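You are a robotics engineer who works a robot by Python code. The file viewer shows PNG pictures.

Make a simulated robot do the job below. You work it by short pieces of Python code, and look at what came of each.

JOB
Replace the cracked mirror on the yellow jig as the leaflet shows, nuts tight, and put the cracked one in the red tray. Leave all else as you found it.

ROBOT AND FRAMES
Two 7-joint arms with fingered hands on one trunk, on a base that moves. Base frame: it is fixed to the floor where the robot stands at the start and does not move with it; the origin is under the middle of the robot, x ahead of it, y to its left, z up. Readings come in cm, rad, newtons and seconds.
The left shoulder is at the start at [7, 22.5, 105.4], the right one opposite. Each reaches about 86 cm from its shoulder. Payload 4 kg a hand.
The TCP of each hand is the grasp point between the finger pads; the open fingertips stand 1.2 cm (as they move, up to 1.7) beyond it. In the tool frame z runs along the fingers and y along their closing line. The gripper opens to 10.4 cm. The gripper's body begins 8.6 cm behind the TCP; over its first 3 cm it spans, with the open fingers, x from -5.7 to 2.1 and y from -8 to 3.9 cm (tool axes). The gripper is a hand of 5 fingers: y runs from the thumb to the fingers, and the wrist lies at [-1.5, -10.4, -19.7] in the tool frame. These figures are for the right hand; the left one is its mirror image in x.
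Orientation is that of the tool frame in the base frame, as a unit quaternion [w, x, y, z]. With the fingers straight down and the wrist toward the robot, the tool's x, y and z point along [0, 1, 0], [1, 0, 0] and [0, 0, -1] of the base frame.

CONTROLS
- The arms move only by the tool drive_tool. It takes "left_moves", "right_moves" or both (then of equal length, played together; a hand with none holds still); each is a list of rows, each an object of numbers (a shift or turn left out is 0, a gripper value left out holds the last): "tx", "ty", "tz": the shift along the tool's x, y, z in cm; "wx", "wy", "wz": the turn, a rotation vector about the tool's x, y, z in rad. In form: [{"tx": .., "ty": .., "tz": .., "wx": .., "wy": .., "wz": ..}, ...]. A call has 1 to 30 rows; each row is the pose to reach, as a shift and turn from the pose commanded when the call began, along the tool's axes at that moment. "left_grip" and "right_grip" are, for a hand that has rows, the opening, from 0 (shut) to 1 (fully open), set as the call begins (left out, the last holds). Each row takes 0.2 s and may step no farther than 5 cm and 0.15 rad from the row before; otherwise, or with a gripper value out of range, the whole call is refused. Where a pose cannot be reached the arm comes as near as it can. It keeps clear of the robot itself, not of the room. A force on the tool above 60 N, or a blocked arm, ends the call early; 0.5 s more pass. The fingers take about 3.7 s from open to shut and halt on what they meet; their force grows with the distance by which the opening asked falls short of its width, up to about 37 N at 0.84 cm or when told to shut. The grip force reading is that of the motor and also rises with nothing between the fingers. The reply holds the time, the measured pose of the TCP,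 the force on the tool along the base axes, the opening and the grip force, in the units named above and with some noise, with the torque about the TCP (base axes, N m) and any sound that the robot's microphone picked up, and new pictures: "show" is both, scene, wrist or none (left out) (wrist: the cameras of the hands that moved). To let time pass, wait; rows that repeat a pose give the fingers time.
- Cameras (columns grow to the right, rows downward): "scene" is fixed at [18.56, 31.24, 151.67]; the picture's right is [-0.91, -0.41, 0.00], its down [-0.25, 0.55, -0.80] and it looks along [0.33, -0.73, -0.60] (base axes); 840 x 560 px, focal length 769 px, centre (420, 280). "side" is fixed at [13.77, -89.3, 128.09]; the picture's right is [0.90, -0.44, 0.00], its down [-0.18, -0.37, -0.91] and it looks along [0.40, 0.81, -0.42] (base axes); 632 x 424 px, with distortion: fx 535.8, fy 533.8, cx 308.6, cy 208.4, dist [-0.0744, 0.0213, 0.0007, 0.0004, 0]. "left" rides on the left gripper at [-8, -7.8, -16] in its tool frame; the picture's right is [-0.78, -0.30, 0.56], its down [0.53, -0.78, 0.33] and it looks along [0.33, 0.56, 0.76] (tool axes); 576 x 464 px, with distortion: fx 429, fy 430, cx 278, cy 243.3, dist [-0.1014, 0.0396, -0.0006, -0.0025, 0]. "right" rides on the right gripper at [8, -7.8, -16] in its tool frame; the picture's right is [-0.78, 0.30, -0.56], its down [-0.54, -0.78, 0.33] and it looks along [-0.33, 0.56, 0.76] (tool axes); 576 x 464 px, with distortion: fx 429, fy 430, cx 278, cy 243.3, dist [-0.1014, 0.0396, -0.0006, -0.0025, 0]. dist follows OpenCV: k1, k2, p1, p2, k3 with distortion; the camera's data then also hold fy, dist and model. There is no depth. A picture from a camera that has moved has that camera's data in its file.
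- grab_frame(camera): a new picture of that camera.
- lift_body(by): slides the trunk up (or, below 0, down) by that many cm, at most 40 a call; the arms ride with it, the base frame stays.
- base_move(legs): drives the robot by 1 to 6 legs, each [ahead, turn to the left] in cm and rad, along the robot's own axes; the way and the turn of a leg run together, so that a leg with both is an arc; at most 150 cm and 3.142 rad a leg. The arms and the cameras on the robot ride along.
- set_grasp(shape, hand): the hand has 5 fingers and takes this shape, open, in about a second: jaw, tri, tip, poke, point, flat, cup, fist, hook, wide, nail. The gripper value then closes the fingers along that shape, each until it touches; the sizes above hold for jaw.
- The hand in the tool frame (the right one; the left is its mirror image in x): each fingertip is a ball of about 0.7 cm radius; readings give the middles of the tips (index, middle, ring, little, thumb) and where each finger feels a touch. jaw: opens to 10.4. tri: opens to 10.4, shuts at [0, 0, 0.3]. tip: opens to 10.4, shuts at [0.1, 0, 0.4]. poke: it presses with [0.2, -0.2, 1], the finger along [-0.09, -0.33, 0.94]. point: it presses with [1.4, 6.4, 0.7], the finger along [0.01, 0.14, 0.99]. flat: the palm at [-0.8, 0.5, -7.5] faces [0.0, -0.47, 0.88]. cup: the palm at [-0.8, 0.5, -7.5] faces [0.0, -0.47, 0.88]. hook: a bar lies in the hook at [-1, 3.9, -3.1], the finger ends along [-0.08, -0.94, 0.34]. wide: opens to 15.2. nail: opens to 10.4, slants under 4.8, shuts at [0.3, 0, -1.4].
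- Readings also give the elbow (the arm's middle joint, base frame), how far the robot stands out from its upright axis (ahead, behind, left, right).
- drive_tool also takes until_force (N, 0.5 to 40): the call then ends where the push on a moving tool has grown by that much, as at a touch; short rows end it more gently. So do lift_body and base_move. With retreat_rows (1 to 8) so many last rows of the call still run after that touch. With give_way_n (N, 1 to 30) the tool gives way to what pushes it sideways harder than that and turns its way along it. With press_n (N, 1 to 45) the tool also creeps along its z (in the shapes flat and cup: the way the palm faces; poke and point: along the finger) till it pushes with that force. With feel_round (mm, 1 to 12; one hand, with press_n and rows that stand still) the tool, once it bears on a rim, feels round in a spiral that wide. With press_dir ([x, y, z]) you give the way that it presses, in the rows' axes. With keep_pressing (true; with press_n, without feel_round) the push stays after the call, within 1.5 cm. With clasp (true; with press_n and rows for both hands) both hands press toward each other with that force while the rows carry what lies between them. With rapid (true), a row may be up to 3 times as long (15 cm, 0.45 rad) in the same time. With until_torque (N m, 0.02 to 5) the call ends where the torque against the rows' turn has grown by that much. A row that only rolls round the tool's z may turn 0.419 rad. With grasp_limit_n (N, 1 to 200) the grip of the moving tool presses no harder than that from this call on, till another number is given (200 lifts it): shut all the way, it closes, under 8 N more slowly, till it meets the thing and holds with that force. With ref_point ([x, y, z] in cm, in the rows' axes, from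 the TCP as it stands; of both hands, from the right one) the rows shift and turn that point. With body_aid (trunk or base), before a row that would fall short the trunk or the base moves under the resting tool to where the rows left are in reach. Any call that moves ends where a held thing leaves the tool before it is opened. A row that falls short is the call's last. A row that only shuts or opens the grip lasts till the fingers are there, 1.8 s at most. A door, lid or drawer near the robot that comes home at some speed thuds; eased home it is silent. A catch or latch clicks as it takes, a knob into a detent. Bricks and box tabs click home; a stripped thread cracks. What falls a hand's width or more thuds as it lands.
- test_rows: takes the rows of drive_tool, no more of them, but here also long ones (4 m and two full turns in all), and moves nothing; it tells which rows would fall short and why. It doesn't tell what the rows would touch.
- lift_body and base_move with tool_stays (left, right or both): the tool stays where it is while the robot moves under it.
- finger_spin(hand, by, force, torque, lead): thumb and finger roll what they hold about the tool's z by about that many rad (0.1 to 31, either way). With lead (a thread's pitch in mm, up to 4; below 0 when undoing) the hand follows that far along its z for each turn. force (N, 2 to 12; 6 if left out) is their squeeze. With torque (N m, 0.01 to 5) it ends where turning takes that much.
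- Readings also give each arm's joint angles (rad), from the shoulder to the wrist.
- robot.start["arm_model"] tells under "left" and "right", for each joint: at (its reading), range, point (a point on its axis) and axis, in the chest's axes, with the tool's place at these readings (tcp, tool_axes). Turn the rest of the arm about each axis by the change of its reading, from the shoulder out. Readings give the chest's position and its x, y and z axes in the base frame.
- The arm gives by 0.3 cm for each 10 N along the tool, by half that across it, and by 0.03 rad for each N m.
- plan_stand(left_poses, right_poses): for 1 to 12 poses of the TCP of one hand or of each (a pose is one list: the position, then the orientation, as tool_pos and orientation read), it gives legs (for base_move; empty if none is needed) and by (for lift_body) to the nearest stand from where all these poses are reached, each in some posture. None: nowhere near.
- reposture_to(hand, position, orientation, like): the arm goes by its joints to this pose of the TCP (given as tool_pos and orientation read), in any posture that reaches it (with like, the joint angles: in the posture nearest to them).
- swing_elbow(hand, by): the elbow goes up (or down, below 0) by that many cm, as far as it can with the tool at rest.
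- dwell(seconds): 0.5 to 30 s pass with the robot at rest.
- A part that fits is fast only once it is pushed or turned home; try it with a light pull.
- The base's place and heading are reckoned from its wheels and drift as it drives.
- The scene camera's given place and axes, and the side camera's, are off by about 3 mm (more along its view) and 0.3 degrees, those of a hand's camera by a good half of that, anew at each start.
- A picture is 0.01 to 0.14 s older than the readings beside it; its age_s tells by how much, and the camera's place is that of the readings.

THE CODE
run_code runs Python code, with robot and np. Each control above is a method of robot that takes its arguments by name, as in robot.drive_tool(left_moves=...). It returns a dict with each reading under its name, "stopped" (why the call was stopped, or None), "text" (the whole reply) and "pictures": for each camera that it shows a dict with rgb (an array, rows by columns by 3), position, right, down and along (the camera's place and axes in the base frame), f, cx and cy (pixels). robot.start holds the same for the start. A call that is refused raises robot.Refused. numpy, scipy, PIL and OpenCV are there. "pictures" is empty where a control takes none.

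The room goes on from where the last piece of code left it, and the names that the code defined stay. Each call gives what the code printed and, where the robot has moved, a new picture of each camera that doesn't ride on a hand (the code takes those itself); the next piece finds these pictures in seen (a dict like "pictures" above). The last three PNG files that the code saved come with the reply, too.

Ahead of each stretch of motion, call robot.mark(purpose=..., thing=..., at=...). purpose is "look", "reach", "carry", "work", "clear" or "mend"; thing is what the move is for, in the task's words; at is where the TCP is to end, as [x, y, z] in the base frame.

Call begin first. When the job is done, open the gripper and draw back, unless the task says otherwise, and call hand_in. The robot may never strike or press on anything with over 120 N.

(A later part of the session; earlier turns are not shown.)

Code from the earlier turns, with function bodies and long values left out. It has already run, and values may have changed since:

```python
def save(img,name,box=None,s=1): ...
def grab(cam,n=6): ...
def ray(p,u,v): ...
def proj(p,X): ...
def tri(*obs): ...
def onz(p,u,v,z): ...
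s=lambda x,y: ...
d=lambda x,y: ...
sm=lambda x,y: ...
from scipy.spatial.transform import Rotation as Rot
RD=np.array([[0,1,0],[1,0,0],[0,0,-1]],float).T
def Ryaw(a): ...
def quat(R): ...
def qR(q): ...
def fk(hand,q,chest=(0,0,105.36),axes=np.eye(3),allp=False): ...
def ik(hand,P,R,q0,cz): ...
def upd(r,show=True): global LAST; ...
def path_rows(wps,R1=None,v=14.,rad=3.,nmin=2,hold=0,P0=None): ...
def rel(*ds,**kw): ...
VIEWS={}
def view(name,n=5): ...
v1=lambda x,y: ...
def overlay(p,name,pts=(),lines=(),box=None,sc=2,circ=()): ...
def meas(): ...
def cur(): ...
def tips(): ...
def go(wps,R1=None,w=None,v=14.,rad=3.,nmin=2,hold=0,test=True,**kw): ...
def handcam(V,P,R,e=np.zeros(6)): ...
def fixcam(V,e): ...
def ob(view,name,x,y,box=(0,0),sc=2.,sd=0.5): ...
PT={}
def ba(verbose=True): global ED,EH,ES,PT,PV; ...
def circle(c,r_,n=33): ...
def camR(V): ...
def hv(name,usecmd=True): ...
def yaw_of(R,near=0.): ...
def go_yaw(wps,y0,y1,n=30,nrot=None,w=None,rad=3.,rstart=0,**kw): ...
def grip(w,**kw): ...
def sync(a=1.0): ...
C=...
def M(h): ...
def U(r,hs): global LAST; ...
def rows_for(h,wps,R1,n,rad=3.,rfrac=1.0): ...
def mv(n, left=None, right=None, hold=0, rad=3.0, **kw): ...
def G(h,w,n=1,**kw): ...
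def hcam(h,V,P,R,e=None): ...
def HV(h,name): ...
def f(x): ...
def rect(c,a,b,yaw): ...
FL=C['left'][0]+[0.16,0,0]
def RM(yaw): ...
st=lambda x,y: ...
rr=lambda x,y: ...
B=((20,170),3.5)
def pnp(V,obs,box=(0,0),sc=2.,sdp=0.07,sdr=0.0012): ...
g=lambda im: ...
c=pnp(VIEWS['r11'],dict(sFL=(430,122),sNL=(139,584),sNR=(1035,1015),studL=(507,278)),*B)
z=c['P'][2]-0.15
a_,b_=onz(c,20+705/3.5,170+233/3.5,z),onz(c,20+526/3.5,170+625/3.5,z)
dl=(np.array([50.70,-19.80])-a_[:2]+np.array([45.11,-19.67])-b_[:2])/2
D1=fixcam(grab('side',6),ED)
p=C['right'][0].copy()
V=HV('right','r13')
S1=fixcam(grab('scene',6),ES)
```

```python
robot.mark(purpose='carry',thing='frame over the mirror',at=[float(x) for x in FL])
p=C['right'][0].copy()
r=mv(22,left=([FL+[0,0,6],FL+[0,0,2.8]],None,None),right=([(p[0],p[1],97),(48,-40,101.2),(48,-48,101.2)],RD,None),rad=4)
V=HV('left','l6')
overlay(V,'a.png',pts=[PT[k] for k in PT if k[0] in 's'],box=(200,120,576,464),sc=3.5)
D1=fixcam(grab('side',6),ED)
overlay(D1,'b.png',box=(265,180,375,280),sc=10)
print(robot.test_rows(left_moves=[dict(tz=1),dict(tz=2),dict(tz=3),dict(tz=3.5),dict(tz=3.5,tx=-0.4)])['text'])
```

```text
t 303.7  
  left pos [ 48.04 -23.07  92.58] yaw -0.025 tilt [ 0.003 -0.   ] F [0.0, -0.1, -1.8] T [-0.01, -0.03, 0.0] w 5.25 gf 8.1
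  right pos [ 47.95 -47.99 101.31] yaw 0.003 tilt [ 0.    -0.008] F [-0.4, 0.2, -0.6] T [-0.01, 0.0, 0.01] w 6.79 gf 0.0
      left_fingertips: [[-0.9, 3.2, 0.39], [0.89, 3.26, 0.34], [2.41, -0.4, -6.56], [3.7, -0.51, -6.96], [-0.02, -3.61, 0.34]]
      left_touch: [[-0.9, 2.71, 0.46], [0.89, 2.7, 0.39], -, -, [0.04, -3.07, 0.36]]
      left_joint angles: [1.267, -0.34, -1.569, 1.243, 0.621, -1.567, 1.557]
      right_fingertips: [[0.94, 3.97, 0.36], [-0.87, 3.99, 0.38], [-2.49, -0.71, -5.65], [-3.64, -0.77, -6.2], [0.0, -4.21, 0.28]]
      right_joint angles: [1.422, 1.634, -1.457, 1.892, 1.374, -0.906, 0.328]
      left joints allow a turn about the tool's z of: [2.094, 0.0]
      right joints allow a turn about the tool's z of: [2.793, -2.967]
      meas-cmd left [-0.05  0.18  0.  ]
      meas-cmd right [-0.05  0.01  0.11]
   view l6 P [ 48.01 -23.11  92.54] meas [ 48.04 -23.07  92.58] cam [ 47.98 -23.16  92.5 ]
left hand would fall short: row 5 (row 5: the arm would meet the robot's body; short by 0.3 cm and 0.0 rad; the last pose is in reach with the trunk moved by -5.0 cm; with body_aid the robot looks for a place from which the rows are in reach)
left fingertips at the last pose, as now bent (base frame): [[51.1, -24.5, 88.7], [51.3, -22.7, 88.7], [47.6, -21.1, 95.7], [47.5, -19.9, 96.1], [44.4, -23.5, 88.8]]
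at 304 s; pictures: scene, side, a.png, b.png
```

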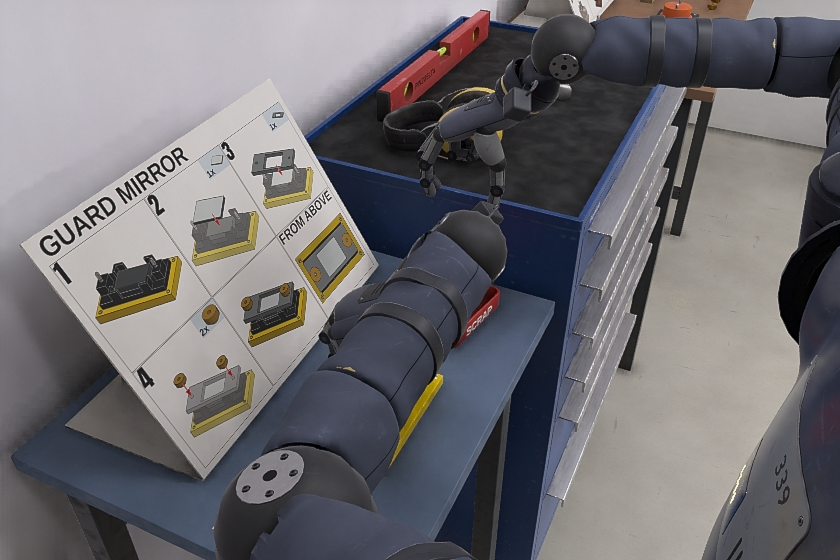

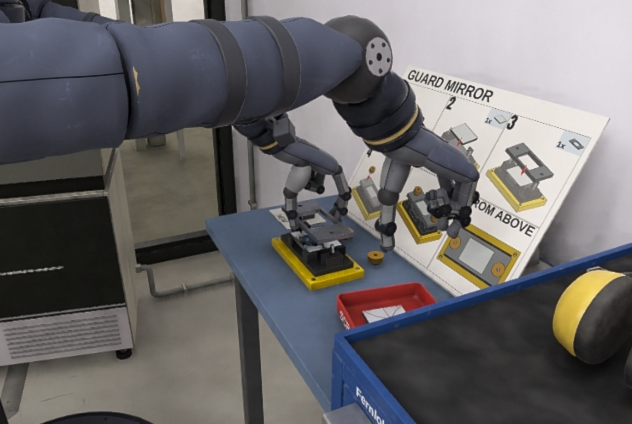

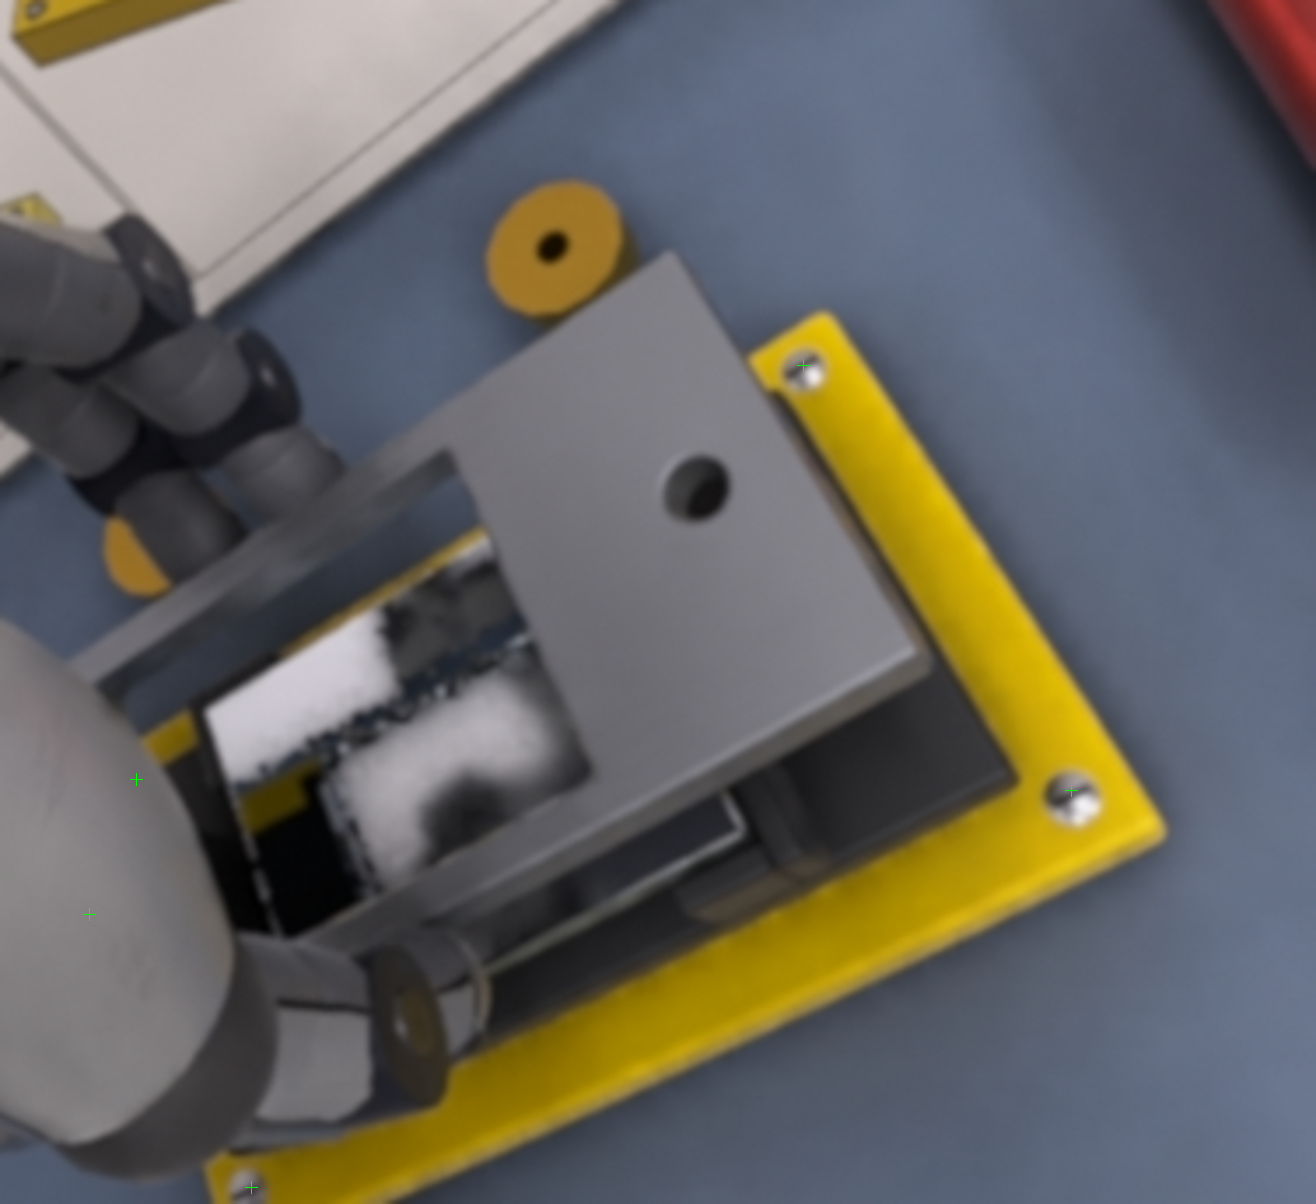

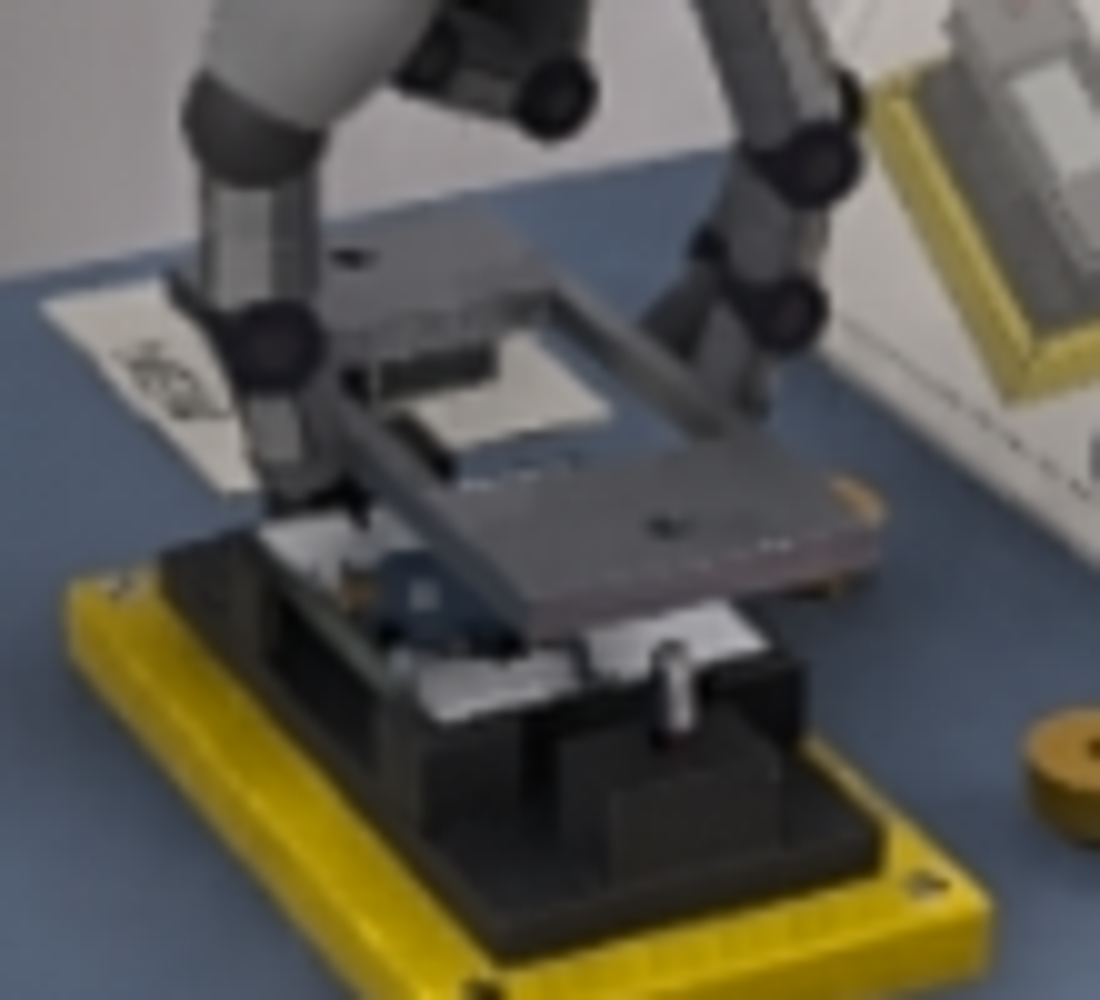

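```python
def frame_at(name,box,sc,jig,fr,z=None):
    c=pnp(VIEWS[name],jig,box,sc)
    if z is None: z=c['P'][2]-DZ
    out={k:onz(c,box[0]+q[0]/sc,box[1]+q[1]/sc,z) for k,q in fr.items()};print(name,out);return c,out
c0,F0=frame_at('l2a',(200,170),3.5,dict(sFR=(738,113),sNR=(1026,575),crack=(289,550)),dict(hole=(689,297),FR=(666,61),NR=(908,457)),89.72)
print('stud',onz(c0,200+660/3.5,170+273/3.5,90.62))
c1,F1=frame_at('l2',(200,170),3.5,dict(sFR=(745,117),sNR=(1036,583),crack=(296,556)),dict(hole=(699,309),FR=(677,72),NR=(921,469)),89.72)
DZ=c1['P'][2]-89.72
c2,F2=frame_at('l3',(200,120),3.5,dict(sFR=(799,374),sNR=(1068,804),tnR=(547,251)),dict(hole=(700,487),FR=(675,248),NR=(920,649)))
c3,F3=frame_at('l6',(200,120),3.5,dict(sFR=(804,370),sNR=(1073,799),tnR=(552,247)),dict(hole=(696,487),FR=(671,248),NR=(914,649)))
for k in F0: print(k,F3[k]-F0[k])
```

```text
pnp P [ 47.849 -23.204  89.704] res [-0.5  0.1 -0.2 -0.7  0.6  0.4  1.4 -0.3 -0.4 -0.1 -0.1  0.5]
l2a {'hole': array([ 47.73, -28.84,  89.72]), 'FR': array([ 50.56, -30.08,  89.72]), 'NR': array([ 44.87, -29.94,  89.72])}
stud [ 47.73 -28.82  90.62]
   pnp P [ 47.966 -23.159  89.741] res [-0.1  0.7 -0.4 -1.2  0.6  0.7  0.5  0.3 -1.2  0.  -0.   0.5]
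l2 {'hole': array([ 47.67, -28.82,  89.72]), 'FR': array([ 50.48, -30.07,  89.72]), 'NR': array([ 44.82, -29.93,  89.72])}
   pnp P [ 48.128 -23.255  92.489] res [-0.1  0.6 -0.8 -0.7  1.4  0.1  0.7 -0.1 -1.3  0.1  0.2 -0.2]
l3 {'hole': array([ 47.79, -28.91,  92.47]), 'FR': array([ 50.64, -30.14,  92.47]), 'NR': array([ 44.94, -29.99,  92.47])}
   pnp P [ 48.103 -23.154  92.493] res [-0.2  0.4 -0.3 -0.8  0.8  0.2  1.3 -0.6 -0.7 -0.   0.   0.1]
l6 {'hole': array([ 47.8 , -28.77,  92.47]), 'FR': array([ 50.65, -30.  ,  92.47]), 'NR': array([ 44.94, -29.84,  92.47])}
hole [0.07 0.07 2.75]
FR [0.09 0.08 2.75]
NR [0.07 0.1  2.75]
at 304 s; pictures: none, as the robot has not moved
```

```python
p=C['left'][0]+[-0.03,-0.09,0]
r=mv(14,left=([(p[0],p[1],92.0),(p[0],p[1],89.6)],None,None),rad=0.2,until_force=3)
V=HV('left','l7')
overlay(V,'a.png',pts=[PT[k] for k in PT if k[0] in 'fsw'],box=(200,170,576,464),sc=3.5)
D1=fixcam(grab('side',6),ED)
overlay(D1,'b.png',box=(265,190,375,280),sc=10)
```

```text
t 307.1 STOP stopped in row 14 (left hand): the force on the tool changed by as much as was asked; the commanded pose now lies on the row's line, as far along as the tool got
  left pos [ 48.01 -23.18  89.82] yaw -0.025 tilt [ 0.003 -0.   ] F [0.3, 0.9, 0.9] T [0.05, -0.03, 0.01] w 5.19 gf 8.0
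      left_fingertips: [[-0.9, 3.2, 0.39], [0.92, 3.22, 0.39], [2.41, -0.4, -6.56], [3.7, -0.51, -6.96], [-0.02, -3.61, 0.34]]
      left_touch: [[-0.87, 2.66, 0.45], [0.94, 2.75, 0.38], -, -, [-0.02, -3.12, 0.26]]
      left_joint angles: [1.218, -0.344, -1.606, 1.208, 0.583, -1.524, 1.567]
      left joints allow a turn about the tool's z of: [2.094, 0.0]
      meas-cmd left [-0.05  0.16  0.  ]
   view l7 P [ 48.02 -23.18  89.77] meas [ 48.01 -23.18  89.82] cam [ 48.02 -23.18  89.71]
at 307 s; pictures: scene, side, a.png, b.png
```

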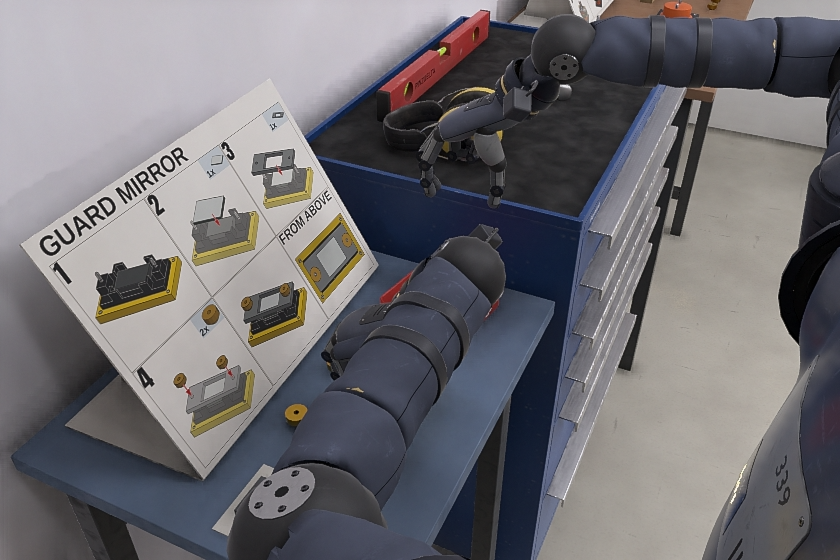

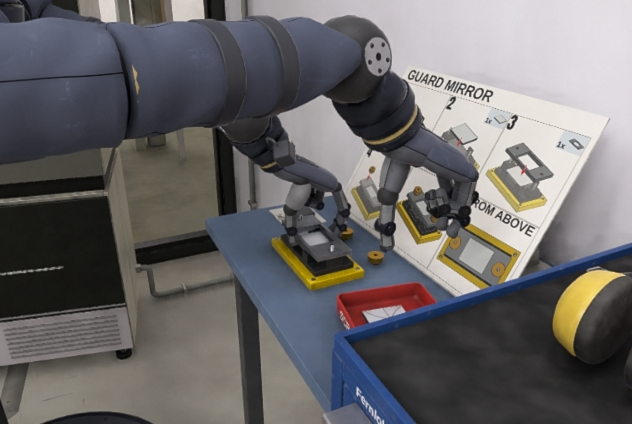

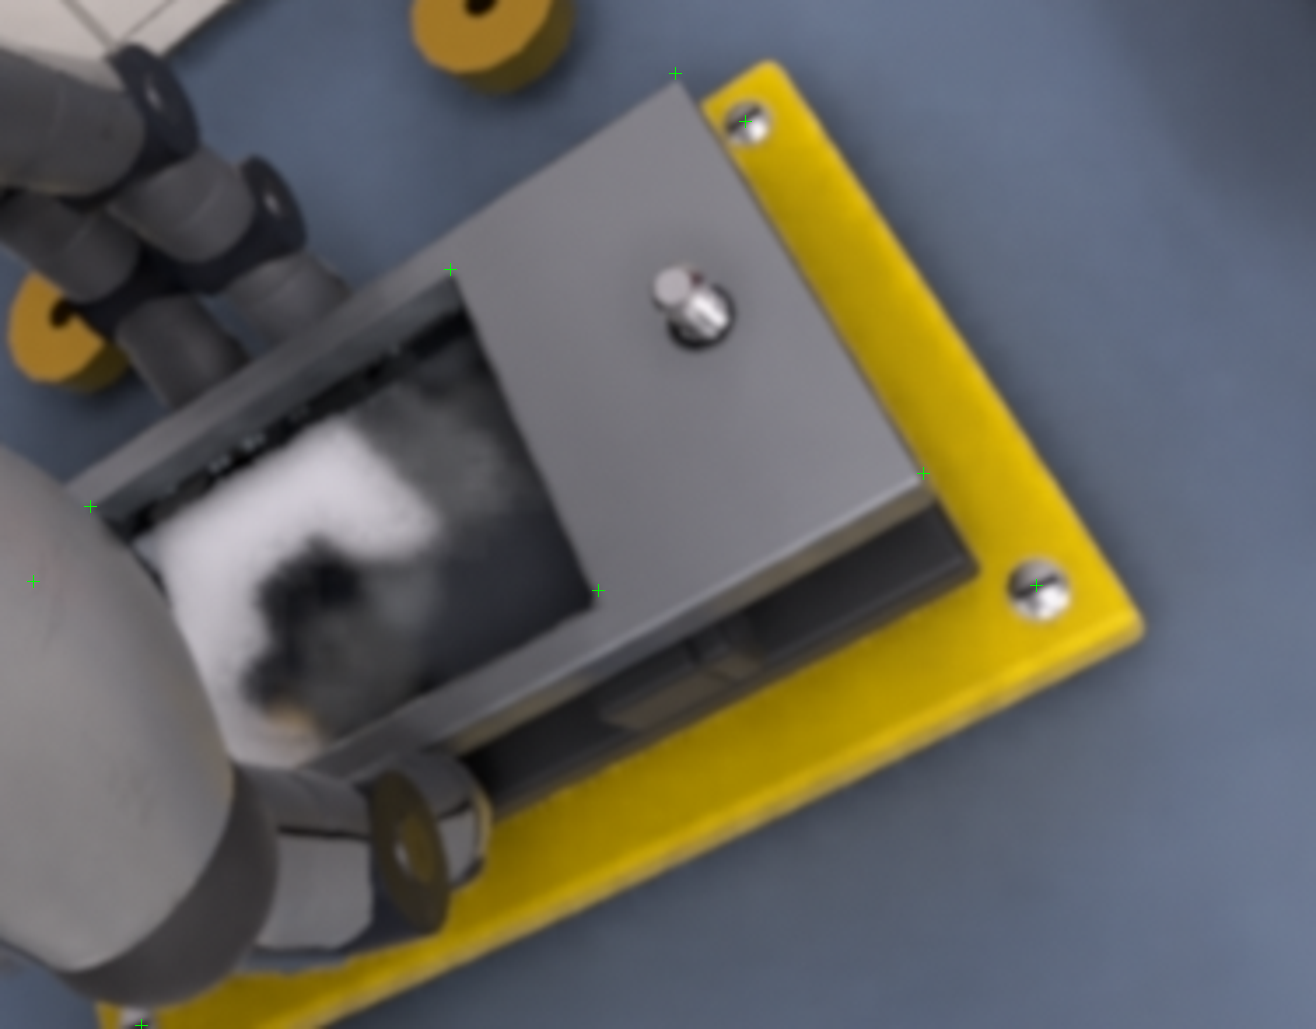

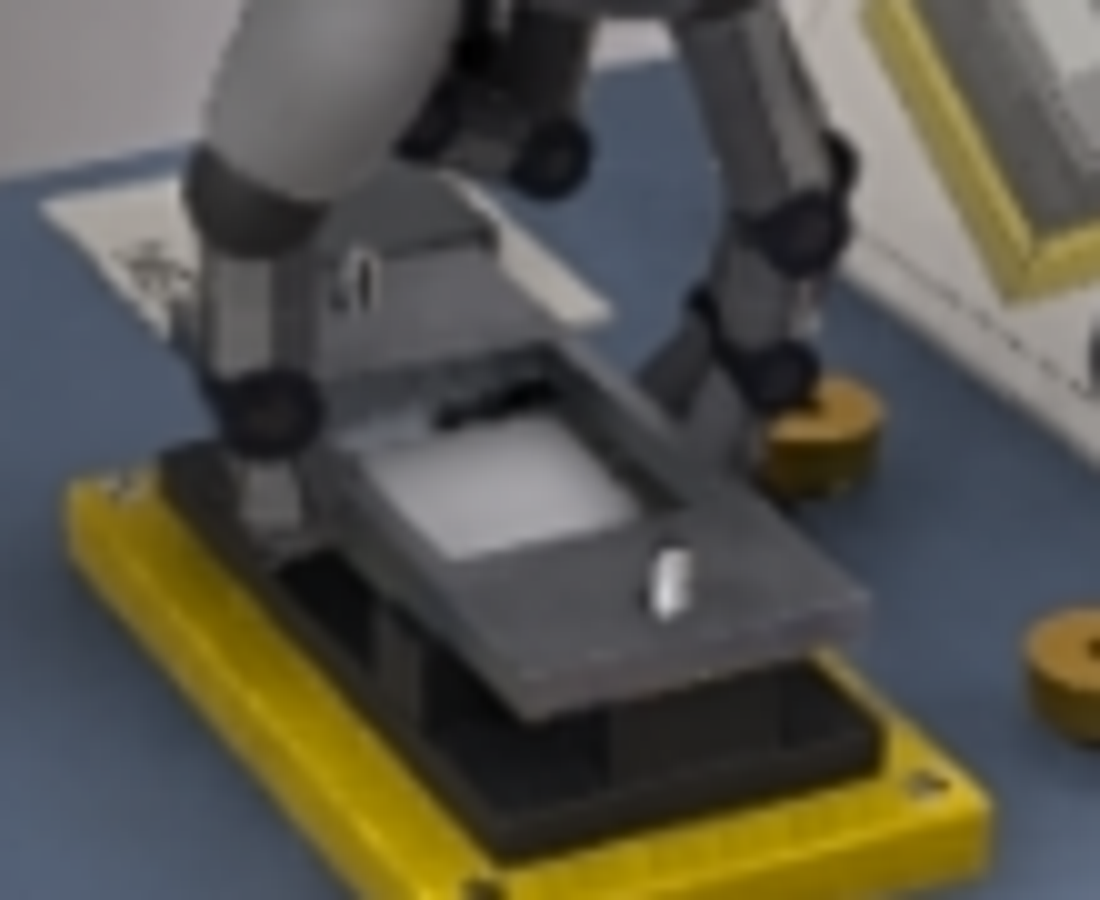

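```python
robot.mark(purpose='clear',thing='frame over the mirror',at=[50,24,100])
r=G('left',7.0)
robot.mark(purpose='reach',thing='right nut',at=[56.18,-27.97,86.35])
r=U(robot.set_grasp(shape='tip',hand='right'),['right'])
p=C['left'][0].copy()
C['right'][1]=Rot.from_rotvec([-0.001,-0.003,0.002]).as_matrix()@RD
r=mv(20,left=([p+[0,0,7],(50,24,100)],None,None),right=([(50,-42,101.2),(56.2,-28,96.5),(56.2,-28,89.5)],RD,3.6),rad=4)
V=HV('right','r14');T=V['P']+V['tips']@V['R'].T
overlay(V,'a.png',pts=[PT[k] for k in PT if k[0] in 'st'],circ=[(T[0],.7),(T[4],.8)],box=(0,150,400,464),sc=3.3)
S1=fixcam(grab('scene',6),ES);overlay(S1,'c.png',box=(270,320,470,490),sc=6)
print(PT['tnR'],PT['tnL'])
```

```text
t 308.6  
  left pos [ 48.01 -23.21  89.79] yaw -0.025 tilt [ 0.003 -0.   ] F [-0.5, -0.3, 0.3] T [-0.01, 0.02, -0.01] w 7.07 gf 0.1
      left_mean force: [0.15, 0.05, 0.41]
      left_fingertips: [[-0.91, 4.2, 0.41], [0.89, 4.22, 0.36], [2.5, -0.66, -5.53], [3.74, -0.68, -6.25], [-0.01, -4.33, 0.23]]
      left_joint angles: [1.218, -0.346, -1.606, 1.206, 0.583, -1.522, 1.567]
      left joints allow a turn about the tool's z of: [2.094, 0.0]
t 309.5  
  right pos [ 47.93 -47.96 101.31] yaw 0.003 tilt [ 0.    -0.008] F [0.3, -0.4, -0.1] T [-0.01, -0.03, 0.01] w 9.16 gf 0.1
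      right_fingertips: [[0.06, 5.9, 0.22], [-0.89, -0.37, -4.47], [-2.49, -0.71, -5.65], [-3.64, -0.77, -6.2], [0.04, -5.88, 0.17]]
      right_joint angles: [1.422, 1.634, -1.457, 1.892, 1.372, -0.908, 0.328]
t 314.7  
  left pos [49.99 24.08 99.86] yaw -0.027 tilt [ 0.003 -0.   ] F [0.0, 0.9, -0.3] T [0.02, 0.02, 0.01] w 7.08 gf 0.1
  right pos [ 56.26 -27.87  89.96] yaw 0.003 tilt [ 0.001 -0.007] F [0.4, -0.2, -0.5] T [-0.02, -0.03, -0.03] w 3.63 gf 0.0
      left_fingertips: [[-0.91, 4.2, 0.41], [0.89, 4.22, 0.36], [2.52, -0.58, -5.59], [3.67, -0.78, -6.15], [-0.01, -4.33, 0.23]]
      left_joint angles: [1.333, 1.141, -1.377, 2.197, 0.915, -1.285, 1.093]
      right_fingertips: [[0.11, 2.53, 0.39], [-0.9, -0.3, -4.67], [-2.52, -0.68, -5.52], [-3.64, -0.77, -6.2], [-0.01, -2.59, 0.34]]
      right_joint angles: [1.237, 1.066, -1.543, 1.873, 0.764, -0.972, 1.059]
      left joints allow a turn about the tool's z of: [3.84, -1.92]
      right joints allow a turn about the tool's z of: [2.269, -3.316]
      meas-cmd left [-0.01  0.08 -0.14]
      meas-cmd right [0.06 0.13 0.46]
   view r14 P [ 56.2  -27.95  89.88] meas [ 56.26 -27.87  89.96] cam [ 56.14 -28.02  89.79]
[ 56.14565871 -27.9706755   86.33273042] [ 56.17342812 -18.46501703  86.34250038]
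at 315 s; pictures: scene, side, a.png, c.png
```

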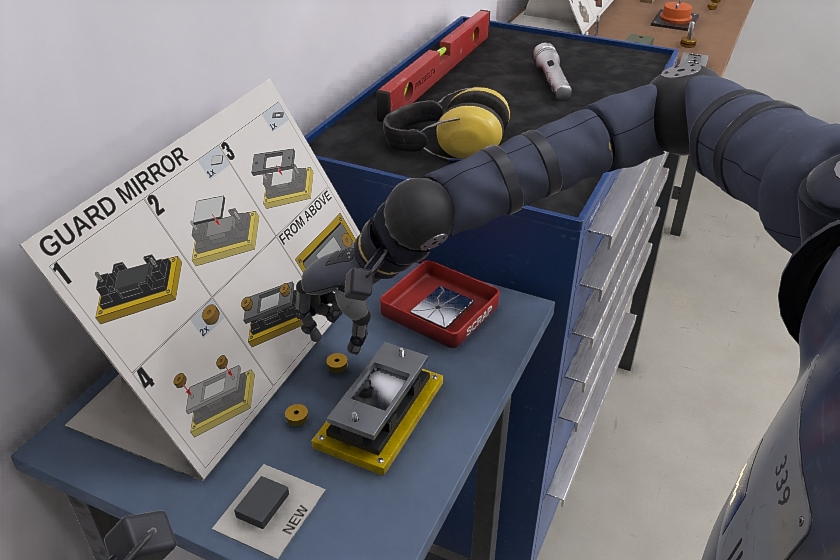

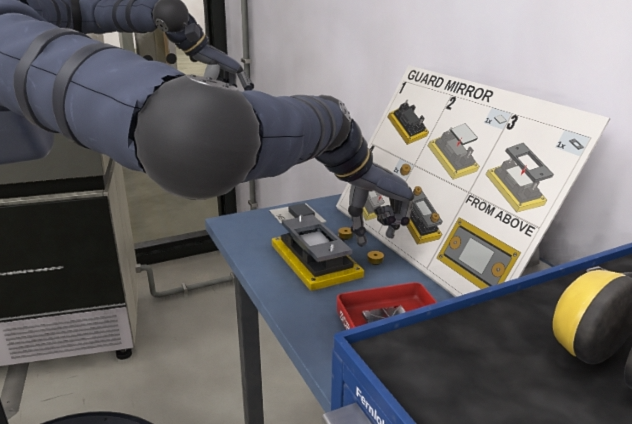

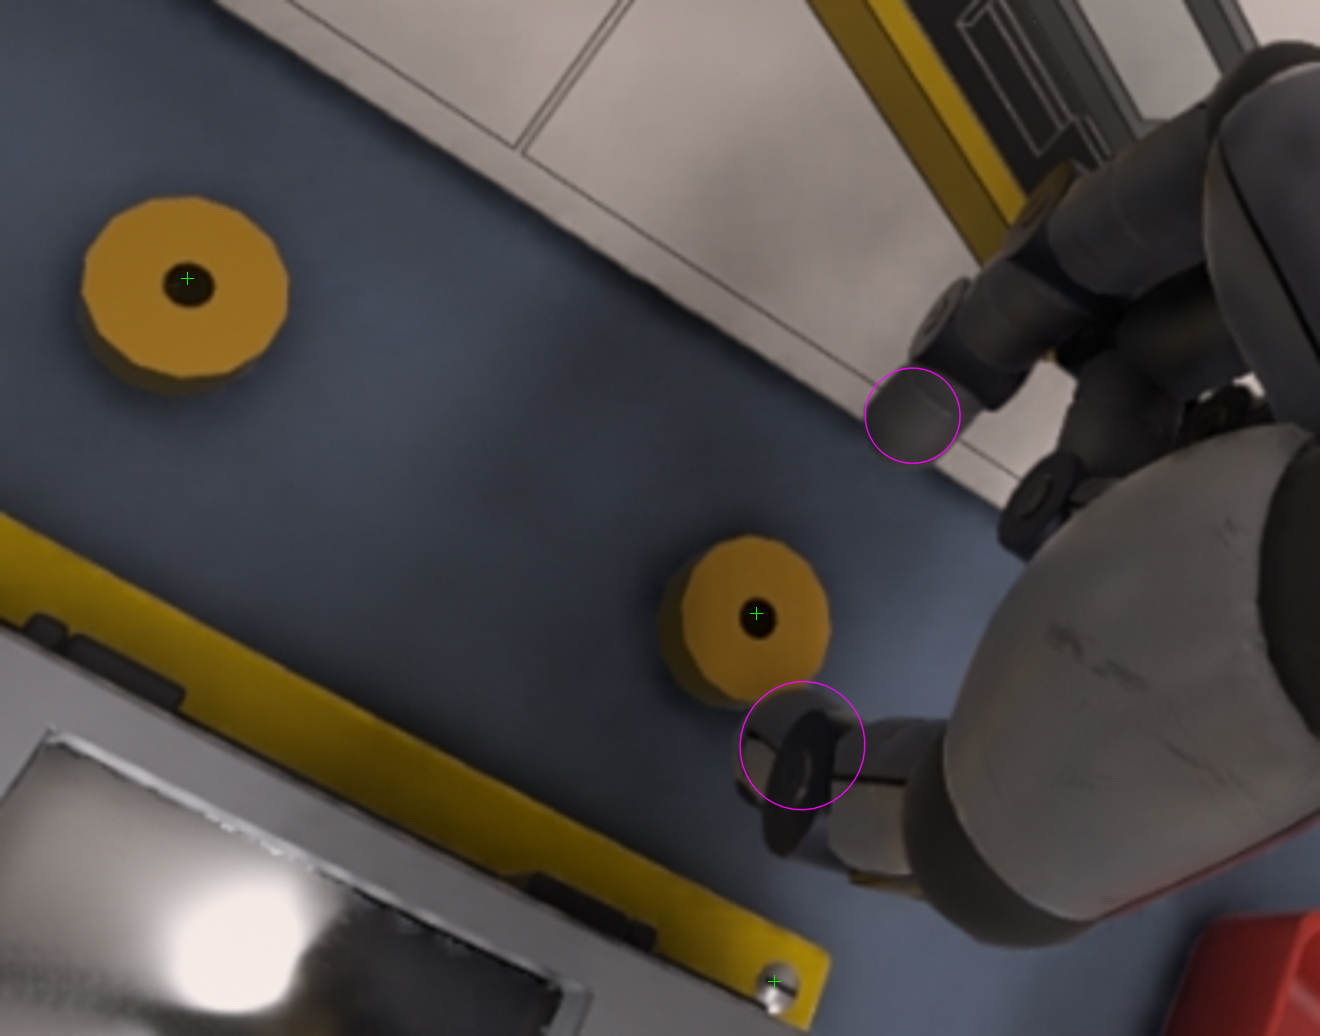

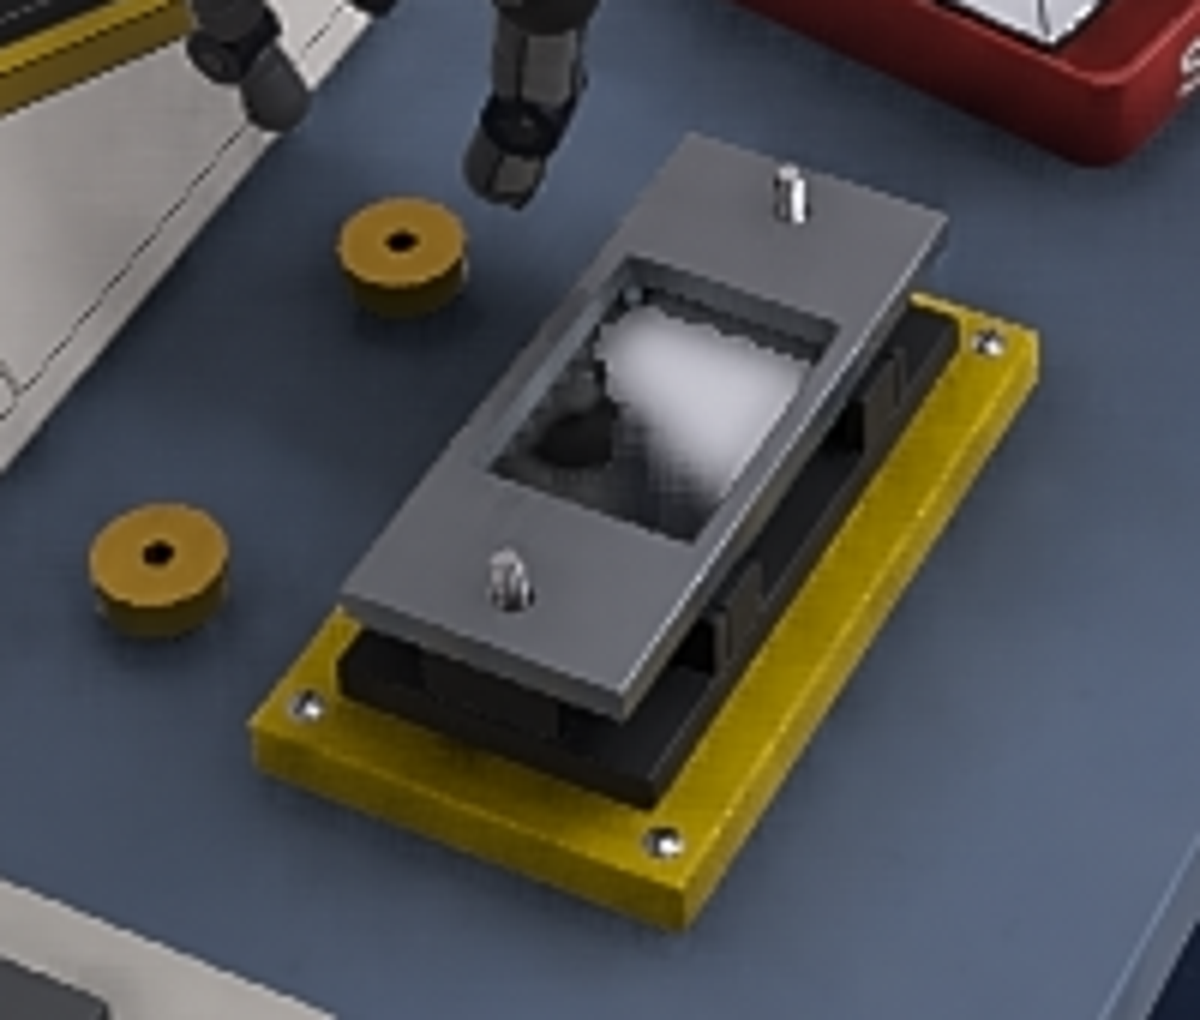

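```python
C['right'][0]=np.array([56.25,-27.91,89.85])
r=mv(7,right=([(56.18,-27.98,86.35)],None,None),until_force=3)
V=HV('right','r15');T=V['P']+V['tips']@V['R'].T
overlay(V,'a.png',pts=[PT[k] for k in PT if k[0] in 'st'],circ=[(T[0],.7),(T[4],.8)],box=(0,150,400,464),sc=3.3)
```

```text
t 316.8  
  right pos [ 56.25 -28.1   86.41] yaw 0.003 tilt [ 0.    -0.008] F [-0.8, -0.3, 0.0] T [-0.02, -0.02, 0.02] w 3.63 gf 0.1
      right_fingertips: [[0.11, 2.53, 0.39], [-0.9, -0.3, -4.67], [-2.52, -0.68, -5.52], [-3.64, -0.77, -6.2], [-0.01, -2.59, 0.34]]
      right_joint angles: [1.166, 1.042, -1.555, 1.822, 0.689, -0.911, 1.094]
      right joints allow a turn about the tool's z of: [2.443, -0.524]
      meas-cmd right [ 0.07 -0.12  0.06]
   view r15 P [ 56.25 -28.13  86.38] meas [ 56.25 -28.1   86.41] cam [ 56.25 -28.17  86.36]
at 317 s; pictures: scene, side, a.png
```

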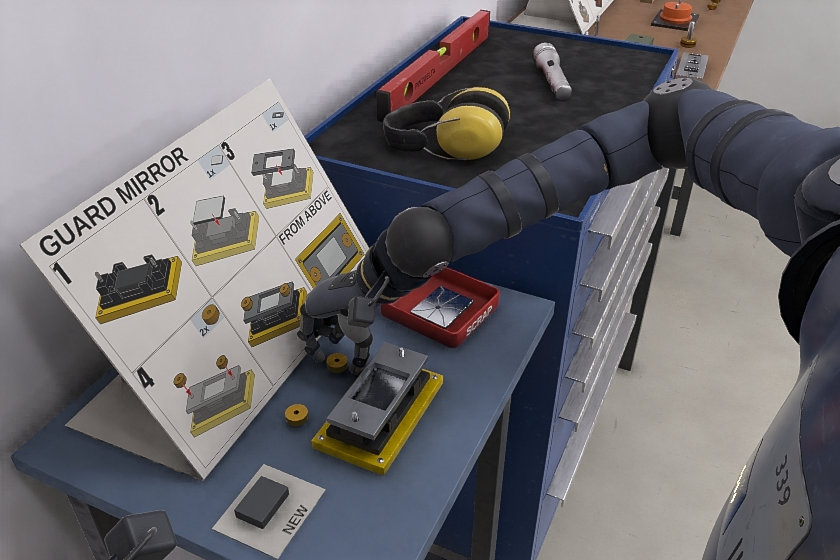

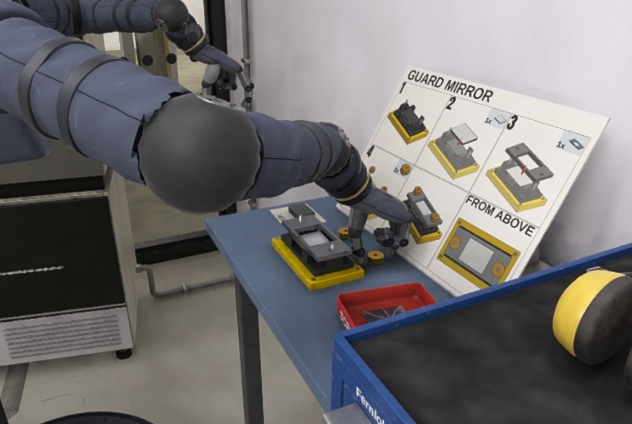

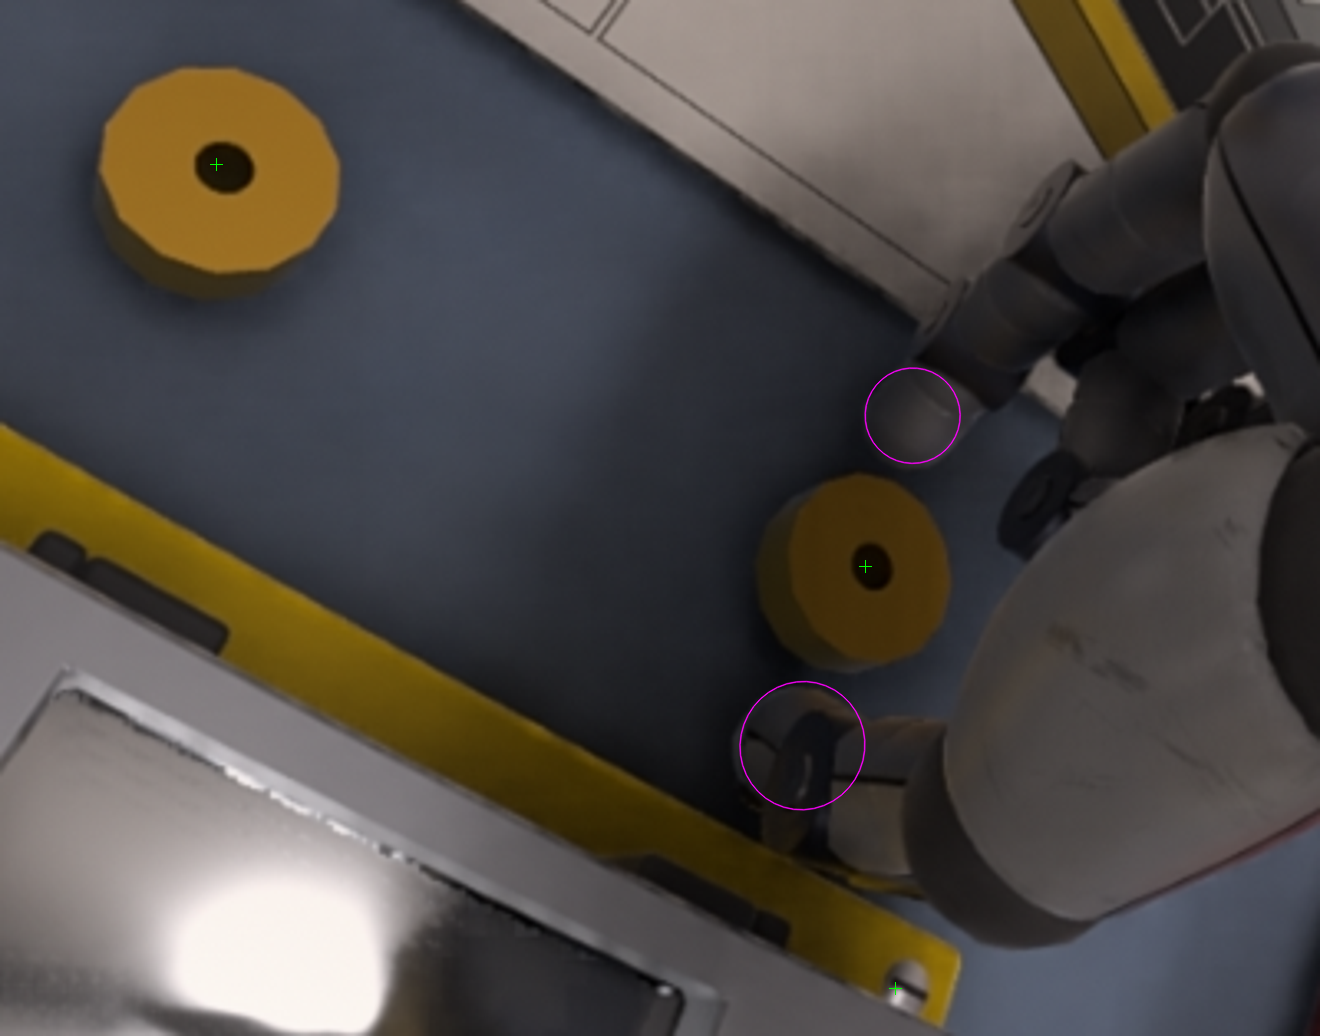

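```python
r=mv(1,right=([C['right'][0]+[-0.07,0.04,0]],None,0),hold=4,grasp_limit_n=8)
V=HV('right','r16');save(V['rgb'],'b.png',(0,150,400,464),3.3)
assert r['right_gripper_width']>1.6 and r['right_grasp_force']>5
robot.mark(purpose='carry',thing='right nut',at=[47.73,-28.84,91.6])
p=C['right'][0].copy()
C['right'][1]=Rot.from_rotvec([0,-0.005,0.002]).as_matrix()@RD
r=mv(26,right=([(p[0],p[1],95.5),(47.7,-28.8,95.5),(47.7,-28.8,93.0)],Ryaw(2.4),None),rad=3)
V=HV('right','r17')
overlay(V,'a.png',pts=[PT[k] for k in PT if k[0] in 'st'],sc=2.4)
D1=fixcam(grab('side',6),ED)
overlay(D1,'c.png',box=(290,200,380,280),sc=12)
```

```text
t 319.1  
  right pos [ 56.2  -28.02  86.17] yaw 0.003 tilt [ 0.001 -0.007] F [0.1, -0.3, 0.1] T [-0.05, 0.01, -0.01] w 2.17 gf 7.7
      right_mean force: [-0.3, -0.08, -0.11]
      right_fingertips: [[0.14, 1.72, 0.45], [-0.9, -0.28, -5.74], [-2.52, -0.56, -6.48], [-3.65, -0.61, -7.07], [0.04, -1.7, 0.3]]
      right_touch: [[0.06, 1.26, 0.47], -, -, -, [0.09, -1.04, 0.34]]
      right_joint angles: [1.164, 1.044, -1.555, 1.826, 0.686, -0.911, 1.098]
      right joints allow a turn about the tool's z of: [2.443, -0.524]
      meas-cmd right [ 0.09 -0.08 -0.18]
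   view r16 P [ 56.24 -28.    86.2 ] meas [ 56.2  -28.02  86.17] cam [ 56.28 -27.97  86.22]
t 324.6  
  right pos [ 47.77 -28.9   92.82] yaw 2.398 tilt [-0.001 -0.003] F [-0.4, 0.5, 0.1] T [0.01, -0.03, 0.04] w 2.25 gf 8.0
      right_fingertips: [[0.14, 1.72, 0.45], [-0.89, -0.17, -5.93], [-2.47, -0.37, -6.65], [-3.7, -0.45, -7.17], [0.07, -1.74, 0.28]]
      right_touch: [[0.19, 1.29, 0.28], -, -, -, [0.12, -1.07, 0.37]]
      right_joint angles: [1.326, 0.908, -1.477, 1.386, 2.044, -1.674, -1.927]
      right joints allow a turn about the tool's z of: [4.363, -1.396]
      meas-cmd right [ 0.07 -0.1  -0.18]
   view r17 P [ 47.74 -28.84  92.84] meas [ 47.77 -28.9   92.82] cam [ 47.71 -28.78  92.87]
at 325 s; pictures: scene, side, b.png, a.png, c.png
```

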